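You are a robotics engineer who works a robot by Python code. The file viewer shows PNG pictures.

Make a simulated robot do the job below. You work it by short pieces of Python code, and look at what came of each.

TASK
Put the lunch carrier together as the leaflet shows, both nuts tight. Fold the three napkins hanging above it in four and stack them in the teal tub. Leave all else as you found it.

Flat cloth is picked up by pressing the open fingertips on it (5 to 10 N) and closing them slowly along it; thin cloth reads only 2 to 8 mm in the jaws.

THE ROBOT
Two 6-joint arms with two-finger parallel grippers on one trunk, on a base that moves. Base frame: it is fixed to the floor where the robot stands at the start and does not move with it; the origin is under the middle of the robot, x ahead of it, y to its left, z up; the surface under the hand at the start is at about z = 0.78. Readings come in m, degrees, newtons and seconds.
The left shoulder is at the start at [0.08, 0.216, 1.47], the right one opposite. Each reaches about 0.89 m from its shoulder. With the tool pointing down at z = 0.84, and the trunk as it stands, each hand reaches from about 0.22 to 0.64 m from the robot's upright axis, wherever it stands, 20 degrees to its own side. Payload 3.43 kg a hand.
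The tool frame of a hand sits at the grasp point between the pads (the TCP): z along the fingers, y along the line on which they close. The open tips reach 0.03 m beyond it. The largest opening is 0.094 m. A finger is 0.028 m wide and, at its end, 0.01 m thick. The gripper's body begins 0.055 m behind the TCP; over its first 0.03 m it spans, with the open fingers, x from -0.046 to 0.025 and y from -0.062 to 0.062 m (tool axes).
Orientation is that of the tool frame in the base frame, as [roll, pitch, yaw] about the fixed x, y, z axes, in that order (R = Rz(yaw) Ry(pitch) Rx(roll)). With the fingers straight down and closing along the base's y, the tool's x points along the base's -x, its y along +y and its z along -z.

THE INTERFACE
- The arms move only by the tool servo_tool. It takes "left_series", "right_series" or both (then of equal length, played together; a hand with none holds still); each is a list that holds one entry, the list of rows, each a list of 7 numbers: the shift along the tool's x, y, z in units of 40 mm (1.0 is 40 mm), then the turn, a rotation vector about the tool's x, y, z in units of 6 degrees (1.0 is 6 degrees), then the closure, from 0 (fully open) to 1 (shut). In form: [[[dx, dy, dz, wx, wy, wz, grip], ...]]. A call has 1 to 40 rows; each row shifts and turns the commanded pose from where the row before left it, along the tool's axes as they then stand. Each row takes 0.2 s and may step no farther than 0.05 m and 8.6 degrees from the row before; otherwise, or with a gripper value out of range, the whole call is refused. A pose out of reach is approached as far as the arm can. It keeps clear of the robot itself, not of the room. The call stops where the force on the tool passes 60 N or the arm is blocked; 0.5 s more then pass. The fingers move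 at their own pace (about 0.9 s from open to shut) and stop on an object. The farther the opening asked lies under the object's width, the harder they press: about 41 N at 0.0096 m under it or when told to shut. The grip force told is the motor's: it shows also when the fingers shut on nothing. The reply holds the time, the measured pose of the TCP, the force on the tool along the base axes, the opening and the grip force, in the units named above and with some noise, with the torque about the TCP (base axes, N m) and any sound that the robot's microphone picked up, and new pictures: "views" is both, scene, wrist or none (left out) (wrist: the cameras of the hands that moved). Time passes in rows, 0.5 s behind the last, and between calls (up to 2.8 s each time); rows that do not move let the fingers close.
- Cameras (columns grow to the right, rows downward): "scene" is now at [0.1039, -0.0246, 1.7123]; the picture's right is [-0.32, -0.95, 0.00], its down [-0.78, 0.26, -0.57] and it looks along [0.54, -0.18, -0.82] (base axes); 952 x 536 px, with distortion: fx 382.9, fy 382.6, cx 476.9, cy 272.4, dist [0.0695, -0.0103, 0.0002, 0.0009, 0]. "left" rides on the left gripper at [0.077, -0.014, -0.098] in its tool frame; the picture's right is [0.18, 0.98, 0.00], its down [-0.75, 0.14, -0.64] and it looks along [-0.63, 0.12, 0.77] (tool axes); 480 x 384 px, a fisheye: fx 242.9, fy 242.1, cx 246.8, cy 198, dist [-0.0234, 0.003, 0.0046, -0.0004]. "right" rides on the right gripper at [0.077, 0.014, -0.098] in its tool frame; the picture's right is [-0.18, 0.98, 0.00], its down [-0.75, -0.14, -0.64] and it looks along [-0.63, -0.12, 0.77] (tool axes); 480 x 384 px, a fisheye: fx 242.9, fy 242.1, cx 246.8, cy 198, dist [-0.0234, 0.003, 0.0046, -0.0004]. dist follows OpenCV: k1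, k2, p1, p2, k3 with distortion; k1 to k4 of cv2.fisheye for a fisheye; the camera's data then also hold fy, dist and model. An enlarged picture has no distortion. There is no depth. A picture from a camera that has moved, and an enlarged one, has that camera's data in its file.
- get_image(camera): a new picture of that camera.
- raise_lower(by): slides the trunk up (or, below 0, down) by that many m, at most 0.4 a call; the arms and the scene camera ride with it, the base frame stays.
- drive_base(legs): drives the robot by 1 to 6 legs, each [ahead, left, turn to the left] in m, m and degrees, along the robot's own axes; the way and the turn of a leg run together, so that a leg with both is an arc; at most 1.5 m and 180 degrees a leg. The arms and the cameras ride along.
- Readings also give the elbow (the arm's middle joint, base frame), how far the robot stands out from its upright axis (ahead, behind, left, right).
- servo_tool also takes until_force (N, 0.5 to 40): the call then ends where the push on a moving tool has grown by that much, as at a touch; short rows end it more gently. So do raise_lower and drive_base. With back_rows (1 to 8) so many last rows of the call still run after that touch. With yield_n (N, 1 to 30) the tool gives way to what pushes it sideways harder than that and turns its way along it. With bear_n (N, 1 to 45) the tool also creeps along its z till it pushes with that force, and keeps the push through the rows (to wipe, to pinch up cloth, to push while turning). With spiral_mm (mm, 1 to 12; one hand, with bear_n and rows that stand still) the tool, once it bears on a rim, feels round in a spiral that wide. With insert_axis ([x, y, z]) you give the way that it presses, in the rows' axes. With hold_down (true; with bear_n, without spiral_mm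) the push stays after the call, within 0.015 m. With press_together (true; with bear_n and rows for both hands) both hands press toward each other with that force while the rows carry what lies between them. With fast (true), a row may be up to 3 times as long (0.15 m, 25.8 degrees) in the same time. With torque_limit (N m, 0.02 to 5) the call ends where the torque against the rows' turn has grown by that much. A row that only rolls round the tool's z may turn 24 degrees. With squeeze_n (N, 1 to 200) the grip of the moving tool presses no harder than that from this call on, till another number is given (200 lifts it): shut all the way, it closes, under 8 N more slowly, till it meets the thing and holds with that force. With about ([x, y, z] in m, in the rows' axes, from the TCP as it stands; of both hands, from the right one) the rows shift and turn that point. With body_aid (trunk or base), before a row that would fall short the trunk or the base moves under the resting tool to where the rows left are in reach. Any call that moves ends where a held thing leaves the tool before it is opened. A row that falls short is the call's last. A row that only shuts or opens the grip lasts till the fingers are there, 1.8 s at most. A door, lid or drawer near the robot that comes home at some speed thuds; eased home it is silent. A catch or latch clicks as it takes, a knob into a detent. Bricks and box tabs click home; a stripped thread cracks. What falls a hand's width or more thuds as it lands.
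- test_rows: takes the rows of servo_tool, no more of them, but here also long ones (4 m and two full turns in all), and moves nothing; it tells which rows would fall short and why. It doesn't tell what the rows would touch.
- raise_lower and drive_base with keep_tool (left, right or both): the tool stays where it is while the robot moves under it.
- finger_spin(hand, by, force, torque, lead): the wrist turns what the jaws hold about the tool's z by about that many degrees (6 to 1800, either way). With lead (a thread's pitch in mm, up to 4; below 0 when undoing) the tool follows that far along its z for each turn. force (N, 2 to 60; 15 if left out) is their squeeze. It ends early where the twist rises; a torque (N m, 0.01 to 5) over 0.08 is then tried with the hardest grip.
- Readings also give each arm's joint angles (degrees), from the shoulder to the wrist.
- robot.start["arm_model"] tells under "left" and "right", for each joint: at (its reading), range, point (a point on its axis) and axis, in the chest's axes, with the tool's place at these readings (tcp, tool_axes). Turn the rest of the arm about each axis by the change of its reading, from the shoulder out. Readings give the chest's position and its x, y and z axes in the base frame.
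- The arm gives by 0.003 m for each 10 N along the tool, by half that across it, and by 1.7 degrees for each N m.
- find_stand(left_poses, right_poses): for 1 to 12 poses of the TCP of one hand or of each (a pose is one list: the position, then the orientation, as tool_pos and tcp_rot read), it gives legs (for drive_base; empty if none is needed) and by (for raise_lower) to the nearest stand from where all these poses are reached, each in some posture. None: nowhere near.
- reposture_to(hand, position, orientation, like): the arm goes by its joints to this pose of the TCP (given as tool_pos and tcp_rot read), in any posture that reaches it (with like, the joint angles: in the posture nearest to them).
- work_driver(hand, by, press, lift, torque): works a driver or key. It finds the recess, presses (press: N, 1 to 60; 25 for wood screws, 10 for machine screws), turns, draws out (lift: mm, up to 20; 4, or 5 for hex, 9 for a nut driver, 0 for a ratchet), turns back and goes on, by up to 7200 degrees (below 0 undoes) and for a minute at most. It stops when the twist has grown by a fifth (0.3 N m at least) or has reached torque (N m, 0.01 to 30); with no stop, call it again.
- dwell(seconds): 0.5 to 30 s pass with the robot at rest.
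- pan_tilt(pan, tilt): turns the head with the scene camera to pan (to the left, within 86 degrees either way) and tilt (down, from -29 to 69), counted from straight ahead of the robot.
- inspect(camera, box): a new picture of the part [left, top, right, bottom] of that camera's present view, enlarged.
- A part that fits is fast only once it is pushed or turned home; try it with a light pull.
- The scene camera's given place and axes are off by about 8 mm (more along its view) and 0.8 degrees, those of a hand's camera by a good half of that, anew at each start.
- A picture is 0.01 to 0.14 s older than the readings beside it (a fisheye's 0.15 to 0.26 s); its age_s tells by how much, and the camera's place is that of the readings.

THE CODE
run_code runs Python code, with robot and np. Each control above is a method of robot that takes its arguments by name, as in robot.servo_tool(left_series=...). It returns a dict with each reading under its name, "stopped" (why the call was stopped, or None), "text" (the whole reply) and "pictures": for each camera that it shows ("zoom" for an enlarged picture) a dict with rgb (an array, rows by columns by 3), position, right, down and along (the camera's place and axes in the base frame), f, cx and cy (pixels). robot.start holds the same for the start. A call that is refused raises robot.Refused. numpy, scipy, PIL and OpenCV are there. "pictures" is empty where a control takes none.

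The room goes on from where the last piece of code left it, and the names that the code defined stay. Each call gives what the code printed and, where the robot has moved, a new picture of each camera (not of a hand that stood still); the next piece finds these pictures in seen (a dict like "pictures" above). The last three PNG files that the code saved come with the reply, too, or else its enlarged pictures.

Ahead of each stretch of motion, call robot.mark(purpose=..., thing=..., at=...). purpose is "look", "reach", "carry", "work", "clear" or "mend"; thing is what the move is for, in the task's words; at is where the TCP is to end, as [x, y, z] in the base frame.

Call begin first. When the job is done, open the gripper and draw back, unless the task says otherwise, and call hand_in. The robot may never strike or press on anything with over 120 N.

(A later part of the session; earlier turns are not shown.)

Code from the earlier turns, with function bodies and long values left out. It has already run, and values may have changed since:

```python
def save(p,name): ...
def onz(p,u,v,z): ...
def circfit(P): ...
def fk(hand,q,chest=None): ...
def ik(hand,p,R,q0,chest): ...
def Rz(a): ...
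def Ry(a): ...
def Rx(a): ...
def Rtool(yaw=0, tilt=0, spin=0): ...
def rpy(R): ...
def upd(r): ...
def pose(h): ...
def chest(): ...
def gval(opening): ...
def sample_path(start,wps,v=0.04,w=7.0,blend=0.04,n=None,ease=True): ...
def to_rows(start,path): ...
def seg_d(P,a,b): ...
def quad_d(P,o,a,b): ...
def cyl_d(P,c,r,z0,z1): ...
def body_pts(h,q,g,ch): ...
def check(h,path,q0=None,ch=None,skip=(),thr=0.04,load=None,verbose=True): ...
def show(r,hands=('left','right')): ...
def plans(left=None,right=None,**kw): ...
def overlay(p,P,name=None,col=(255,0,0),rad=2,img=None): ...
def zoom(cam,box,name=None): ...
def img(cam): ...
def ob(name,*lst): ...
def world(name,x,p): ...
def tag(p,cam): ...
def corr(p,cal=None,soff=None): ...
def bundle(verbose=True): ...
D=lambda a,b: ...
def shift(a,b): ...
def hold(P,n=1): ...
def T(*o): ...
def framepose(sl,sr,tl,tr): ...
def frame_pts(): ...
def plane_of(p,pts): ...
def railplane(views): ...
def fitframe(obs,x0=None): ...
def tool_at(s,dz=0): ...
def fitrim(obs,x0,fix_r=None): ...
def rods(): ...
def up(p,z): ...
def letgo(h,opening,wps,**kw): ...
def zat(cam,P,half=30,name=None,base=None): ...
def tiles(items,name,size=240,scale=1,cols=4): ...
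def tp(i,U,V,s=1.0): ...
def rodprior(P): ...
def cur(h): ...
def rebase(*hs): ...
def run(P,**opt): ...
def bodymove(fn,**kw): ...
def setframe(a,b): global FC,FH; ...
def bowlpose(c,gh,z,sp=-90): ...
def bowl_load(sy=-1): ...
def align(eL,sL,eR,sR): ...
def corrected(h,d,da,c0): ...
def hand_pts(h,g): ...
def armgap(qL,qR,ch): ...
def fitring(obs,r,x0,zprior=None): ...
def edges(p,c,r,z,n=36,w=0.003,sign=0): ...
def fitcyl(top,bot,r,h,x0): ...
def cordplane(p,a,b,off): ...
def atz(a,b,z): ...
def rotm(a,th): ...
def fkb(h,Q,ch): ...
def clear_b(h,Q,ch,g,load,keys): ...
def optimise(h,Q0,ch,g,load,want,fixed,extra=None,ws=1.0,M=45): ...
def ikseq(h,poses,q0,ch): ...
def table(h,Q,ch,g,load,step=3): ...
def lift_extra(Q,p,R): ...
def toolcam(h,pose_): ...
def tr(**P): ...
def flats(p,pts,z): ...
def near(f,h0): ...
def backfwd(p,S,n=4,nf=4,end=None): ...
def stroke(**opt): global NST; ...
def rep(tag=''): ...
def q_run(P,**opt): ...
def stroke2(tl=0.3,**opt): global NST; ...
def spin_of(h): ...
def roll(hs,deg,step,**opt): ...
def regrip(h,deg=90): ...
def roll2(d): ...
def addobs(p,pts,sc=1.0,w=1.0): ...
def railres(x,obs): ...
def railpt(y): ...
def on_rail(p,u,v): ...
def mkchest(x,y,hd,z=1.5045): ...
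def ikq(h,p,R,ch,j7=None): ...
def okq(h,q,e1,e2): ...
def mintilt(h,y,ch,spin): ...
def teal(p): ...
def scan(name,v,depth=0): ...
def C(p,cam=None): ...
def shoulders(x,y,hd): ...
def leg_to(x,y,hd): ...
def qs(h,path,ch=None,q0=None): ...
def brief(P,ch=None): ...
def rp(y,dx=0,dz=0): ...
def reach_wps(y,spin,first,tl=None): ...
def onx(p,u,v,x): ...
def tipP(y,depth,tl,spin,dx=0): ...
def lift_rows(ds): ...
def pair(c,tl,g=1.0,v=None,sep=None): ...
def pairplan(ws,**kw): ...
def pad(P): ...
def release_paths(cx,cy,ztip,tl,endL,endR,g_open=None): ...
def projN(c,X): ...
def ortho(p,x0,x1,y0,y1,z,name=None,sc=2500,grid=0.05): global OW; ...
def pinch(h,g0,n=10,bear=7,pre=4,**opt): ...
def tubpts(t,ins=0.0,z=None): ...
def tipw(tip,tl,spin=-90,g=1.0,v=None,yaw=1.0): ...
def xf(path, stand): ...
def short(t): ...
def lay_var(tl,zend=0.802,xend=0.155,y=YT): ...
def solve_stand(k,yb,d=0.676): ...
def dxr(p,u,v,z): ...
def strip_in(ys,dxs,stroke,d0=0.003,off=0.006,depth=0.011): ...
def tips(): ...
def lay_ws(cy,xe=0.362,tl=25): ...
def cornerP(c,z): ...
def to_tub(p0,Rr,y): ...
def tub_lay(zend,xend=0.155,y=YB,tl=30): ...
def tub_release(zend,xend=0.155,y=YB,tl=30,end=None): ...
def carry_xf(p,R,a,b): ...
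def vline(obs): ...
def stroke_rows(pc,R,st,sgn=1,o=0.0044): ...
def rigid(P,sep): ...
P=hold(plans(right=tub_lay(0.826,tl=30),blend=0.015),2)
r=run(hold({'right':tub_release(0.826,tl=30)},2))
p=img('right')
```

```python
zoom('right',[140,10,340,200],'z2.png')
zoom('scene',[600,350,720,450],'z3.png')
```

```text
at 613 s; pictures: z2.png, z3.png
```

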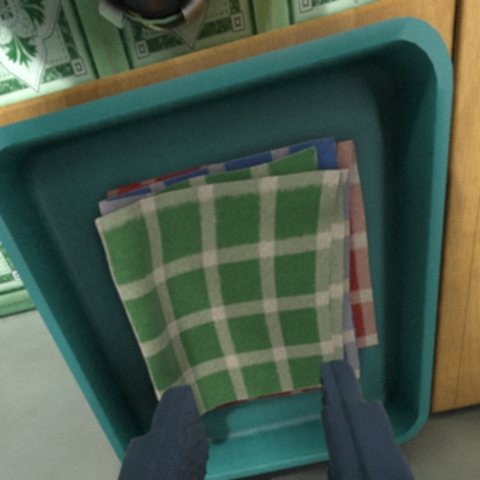

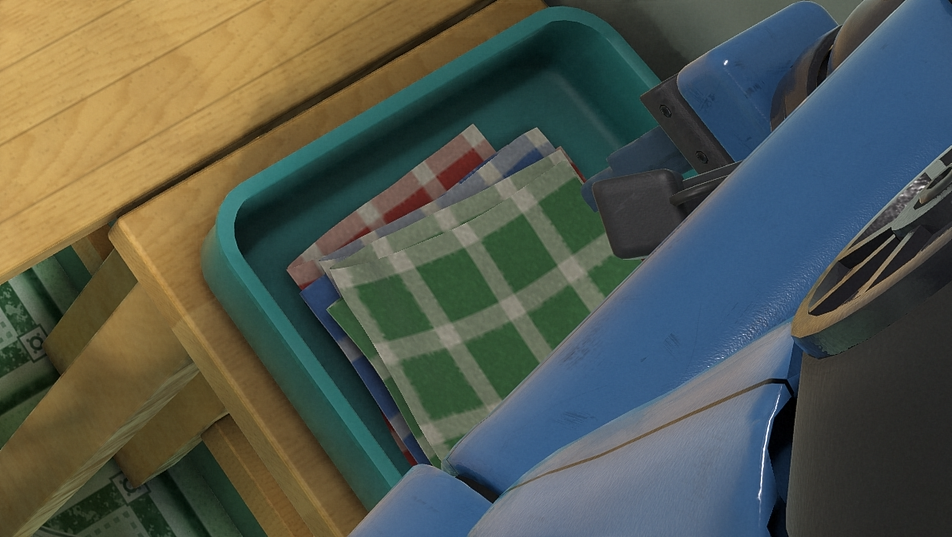

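```python
pw1=img('right')
print(pw1['position'], pw1['along'])
import inspect as _i
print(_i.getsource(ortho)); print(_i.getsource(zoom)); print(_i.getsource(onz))
pz=zoom('right',[150,30,320,180],'z2.png')
print(type(pz), pz.keys() if hasattr(pz,'keys') else None)
ortho(pz,0.11,0.29,-0.74,-0.56,0.805,'o1.png')
```

```text
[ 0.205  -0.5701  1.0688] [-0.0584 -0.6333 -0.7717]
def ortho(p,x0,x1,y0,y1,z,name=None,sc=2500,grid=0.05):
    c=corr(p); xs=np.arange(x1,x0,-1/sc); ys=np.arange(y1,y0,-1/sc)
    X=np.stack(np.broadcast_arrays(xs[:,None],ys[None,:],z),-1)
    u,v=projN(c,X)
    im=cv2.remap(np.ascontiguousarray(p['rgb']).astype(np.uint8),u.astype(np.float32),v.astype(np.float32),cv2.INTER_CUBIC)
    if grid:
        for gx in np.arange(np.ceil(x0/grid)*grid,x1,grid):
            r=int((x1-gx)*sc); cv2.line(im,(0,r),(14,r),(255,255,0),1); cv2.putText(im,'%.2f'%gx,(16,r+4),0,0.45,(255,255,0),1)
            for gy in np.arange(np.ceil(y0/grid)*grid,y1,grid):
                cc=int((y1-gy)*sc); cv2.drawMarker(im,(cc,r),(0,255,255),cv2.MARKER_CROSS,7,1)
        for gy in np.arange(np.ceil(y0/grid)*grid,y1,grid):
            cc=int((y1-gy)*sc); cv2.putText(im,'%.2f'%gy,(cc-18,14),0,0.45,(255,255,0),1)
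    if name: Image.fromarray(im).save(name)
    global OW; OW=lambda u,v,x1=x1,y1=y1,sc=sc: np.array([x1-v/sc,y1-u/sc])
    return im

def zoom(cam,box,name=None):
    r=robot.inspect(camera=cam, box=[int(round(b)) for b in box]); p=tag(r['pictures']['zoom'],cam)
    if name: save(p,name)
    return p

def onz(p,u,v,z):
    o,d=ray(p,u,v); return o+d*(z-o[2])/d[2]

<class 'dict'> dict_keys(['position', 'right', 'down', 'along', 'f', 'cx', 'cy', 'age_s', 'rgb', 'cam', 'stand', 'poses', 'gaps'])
at 613 s; pictures: z2.png, o1.png
```

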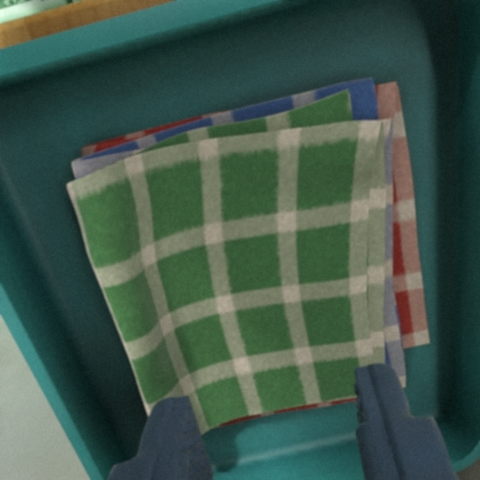

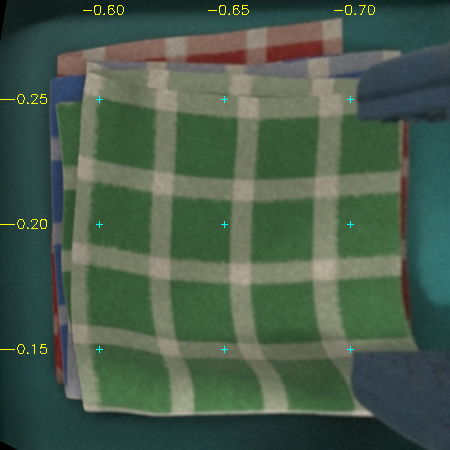

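```python
rebase('right')
gS=gval(0.004)
A=plans(right=[tipw([0.168,-0.656,0.875],6,g=gS,v=0.025),tipw([0.157,-0.657,0.840],6,g=gS,v=0.018)],blend=0.02)
Bp=sample_path(A['right'][-1],[tipw([0.149,-0.657,0.822],6,g=gS,v=0.006),tipw([0.137,-0.657,0.808],6,g=gS,v=0.005)],blend=0.008)
Cp=sample_path(Bp[-1],[tipw([0.137,-0.656,0.86],6,g=gS,v=0.025),tipw([0.20,-0.63,0.96],4,g=gval(0.05),v=0.04),tipw([0.27,-0.58,1.02],2,g=0.0,v=0.04)],blend=0.03)
print(gS,len(A['right']),len(Bp),len(Cp))
print(tr(right=A['right']+Bp+Cp))
check('right',A['right']+Bp+Cp,thr=0.05);
```

```text
0.9574468085106383 6 8 9
right hand would fall short: row 23 (row 23: joint 5 at its end (1 is at the shoulder); short by 0.007 m and 0.0 degrees; no clear posture reaches the last pose from here; it does with the base -0.071 m ahead and 0.071 to the left; it does with the tool turned by [-11.0, 10.0, 0.0] degrees about the base axes; with body_aid the robot looks for a place from which the rows are in reach)
right n 23 ikerr 2.2mm 1.0deg @22 jump 7 qend [52, -10, 0, 127, 2, -115, 32] {'tub': (0.001, 'hand', 11)}
at 613 s; pictures: scene
```

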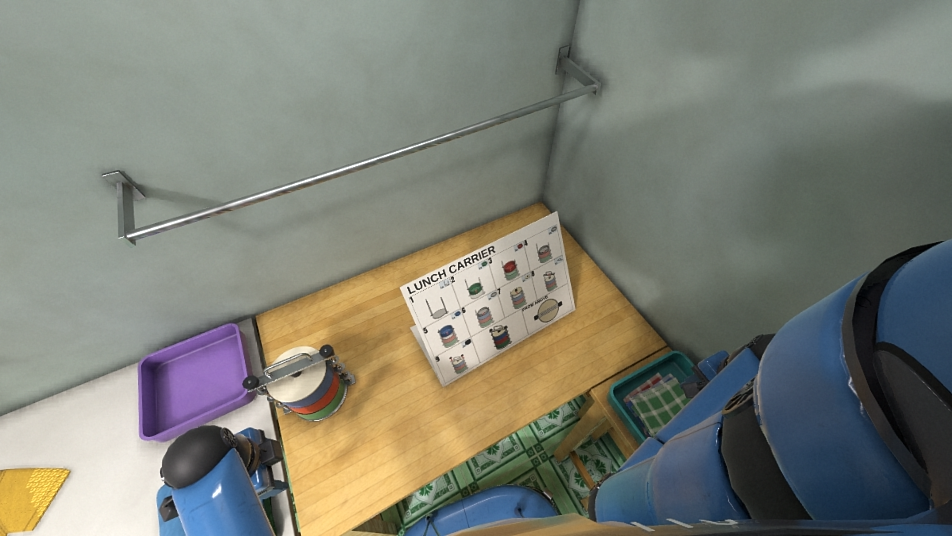

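```python
gS=1.0
A=plans(right=[tipw([0.168,-0.656,0.875],6,g=gS,v=0.025),tipw([0.157,-0.657,0.840],6,g=gS,v=0.018)],blend=0.02)
Bp=sample_path(A['right'][-1],[tipw([0.149,-0.657,0.822],6,g=gS,v=0.006),tipw([0.137,-0.657,0.808],6,g=gS,v=0.005)],blend=0.008)
def CLEAR(st): return sample_path(st,[tipw([0.137,-0.656,0.86],6,g=gS,v=0.025),tipw([0.19,-0.64,0.94],5,g=gval(0.05),v=0.04),tipw([0.25,-0.61,0.985],5,g=0.0,v=0.04)],blend=0.03)
Cp=CLEAR(Bp[-1])
t=tr(right=A['right']+Bp+Cp); print(t)
if 'every row' in str(t):
    robot.mark(purpose="work",thing="green napkin",at=np.round(Bp[-1][0],3).tolist())
    r=run(A)
    r=run({'right':Bp},until_force=5)
    zoom('right',[140,30,380,230],'z2.png')
```

```text
every row is in reach
t 614.7 stopped None
  right [0.1543, -0.6576, 0.8691] [174.0, 0.1, 90.9] F [0.8, -1.1, 1.0] T [0.12, 0.26, -0.05] gap 0.0 31.9
  | right joints allow a turn about the tool's z of: [170.0, -170.0]
  | stops so far: 1
   meas-cmd right [ 0.4 -0.5 -0.7] [-0.1 -0.  -0.1]
t 616.7 stopped None
  right [0.1345, -0.6577, 0.8376] [174.0, 0.1, 90.9] F [0.1, -0.4, 0.7] T [0.2, 0.16, 0.0] gap 0.0 32.3
  | right joints allow a turn about the tool's z of: [170.0, -170.0]
  | stops so far: 1
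   meas-cmd right [ 0.6 -0.6 -0.2] [-0.1 -0.  -0.1]
at 617 s; pictures: scene, right, z2.png
```

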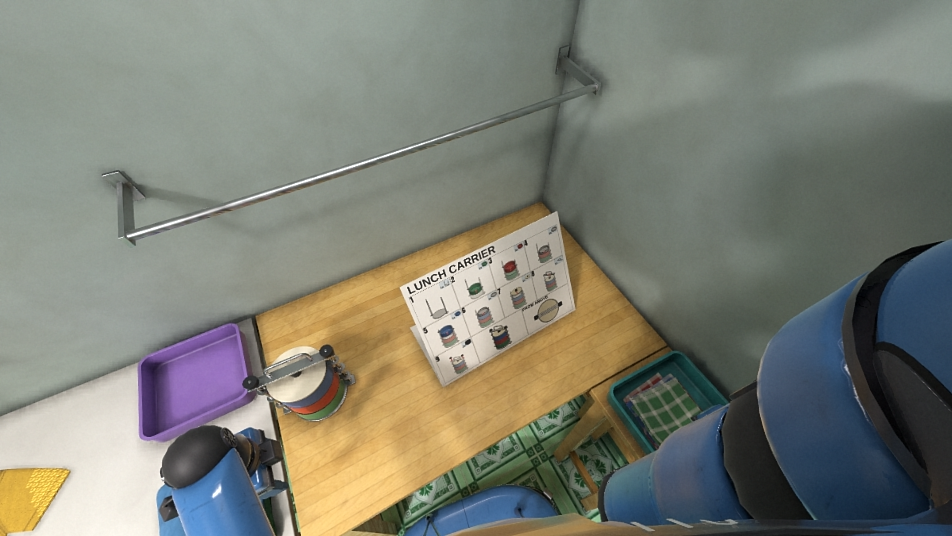

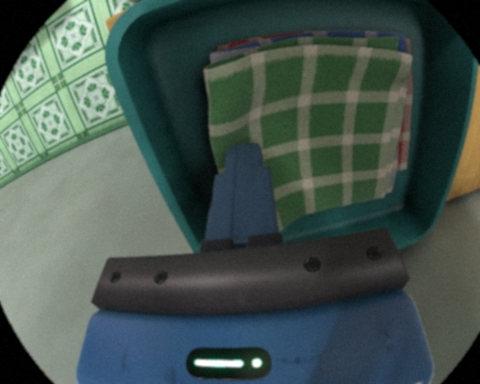

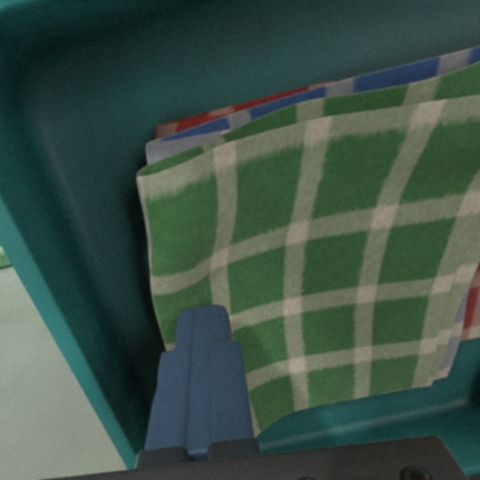

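```python
rebase('right')
B2=sample_path(cur('right'),[tipw([0.137,-0.657,0.797],6,g=gS,v=0.003)],blend=0)
r=run({'right':B2},until_force=5)
rebase('right')
robot.mark(purpose="clear",thing="green napkin",at=[0.247,-0.61,1.015])
Cp=CLEAR(cur('right'))
r=run(hold({'right':Cp},2))
pz=zoom('right',[130,30,320,190],'z2.png')
ortho(pz,0.10,0.30,-0.75,-0.55,0.805,'o1.png')
zat('scene',[0.20,-0.654,0.80],half=60,name='z1.png')
```

```text
t 618.1 stopped None
  right [0.1332, -0.6569, 0.827] [174.0, 0.1, 91.4] F [0.1, 0.2, 0.9] T [0.09, 0.21, -0.06] gap 0.0 32.1
  | right joints allow a turn about the tool's z of: [170.0, -160.0]
  | stops so far: 1
   meas-cmd right [-0.7  0.2  0.2] [-0.1 -0.   0.4]
t 620.2 stopped None
  right [0.2468, -0.611, 1.0152] [174.8, -0.3, 90.9] F [-0.4, -1.8, -0.1] T [0.33, 0.01, -0.09] gap 0.0937 0.0
  | right joints allow a turn about the tool's z of: [140.0, -190.0]
  | stops so far: 1
   meas-cmd right [-0.6 -1.   0.3] [ 0.3  -0.19 -0.1 ]
at 620 s; pictures: scene, right, z2.png, o1.png, z1.png
```

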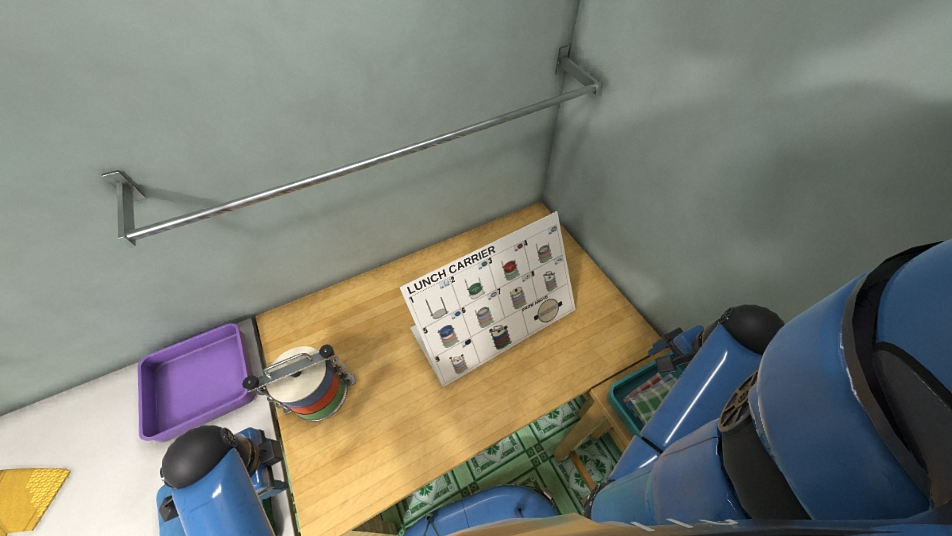

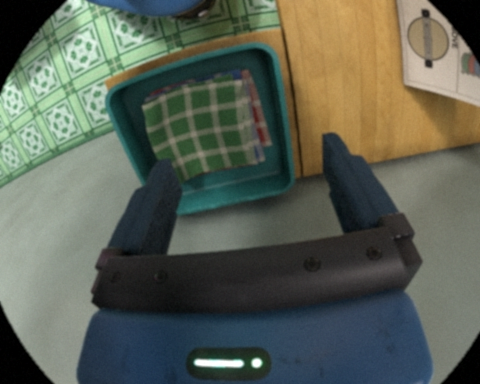

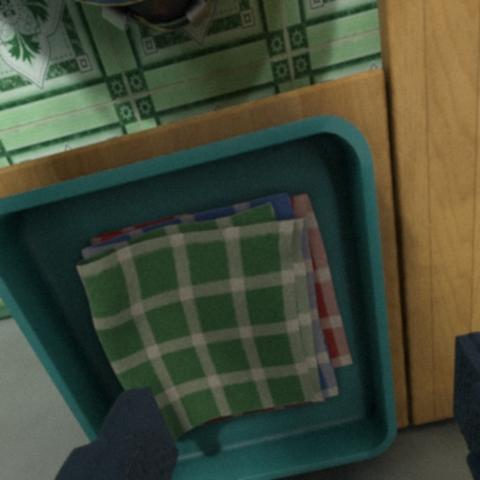

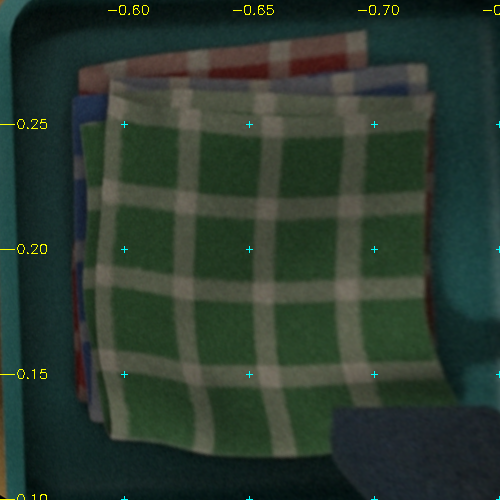

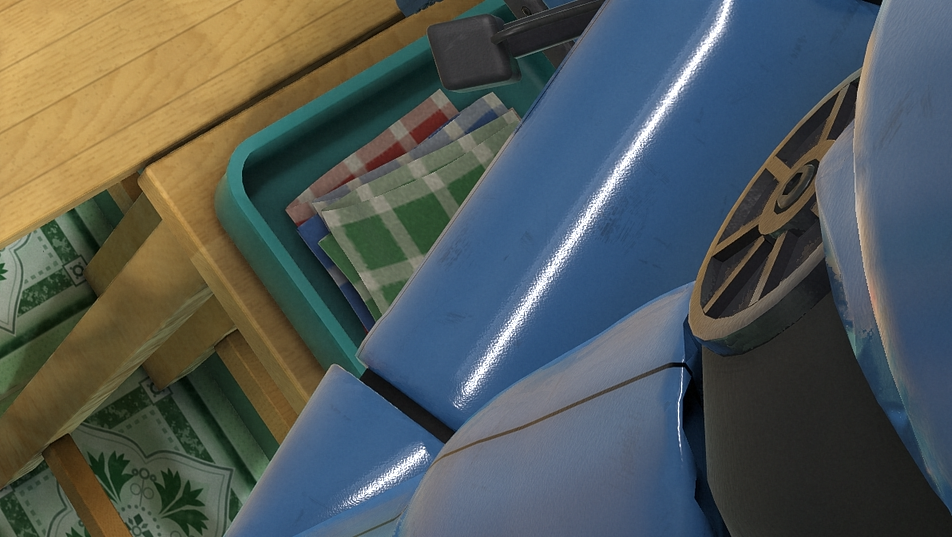

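```python
zoom('scene',[220,320,380,430],'z1.png')
zoom('scene',[395,205,585,390],'z2.png')
pl=img('left'); save(pl,'z3.png')
```

```text
at 620 s; pictures: z1.png, z2.png, z3.png
```

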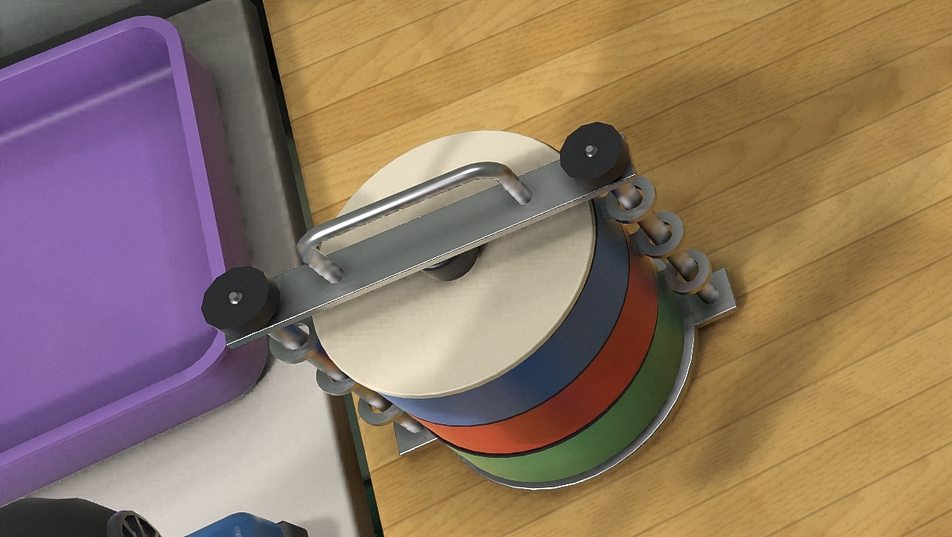

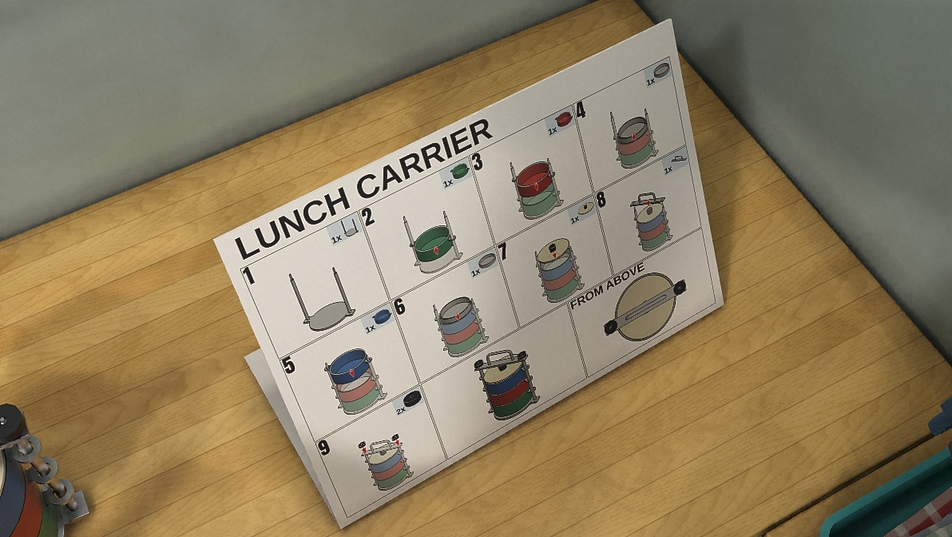

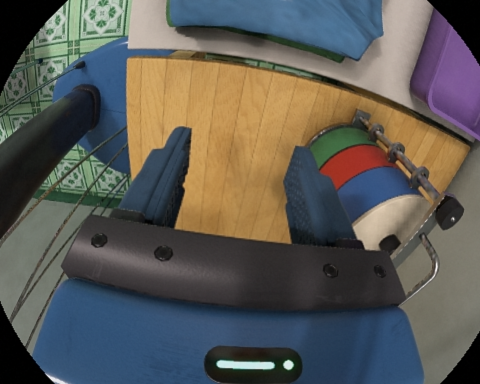

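Request:
hand_in()

```text
Handed in.
```

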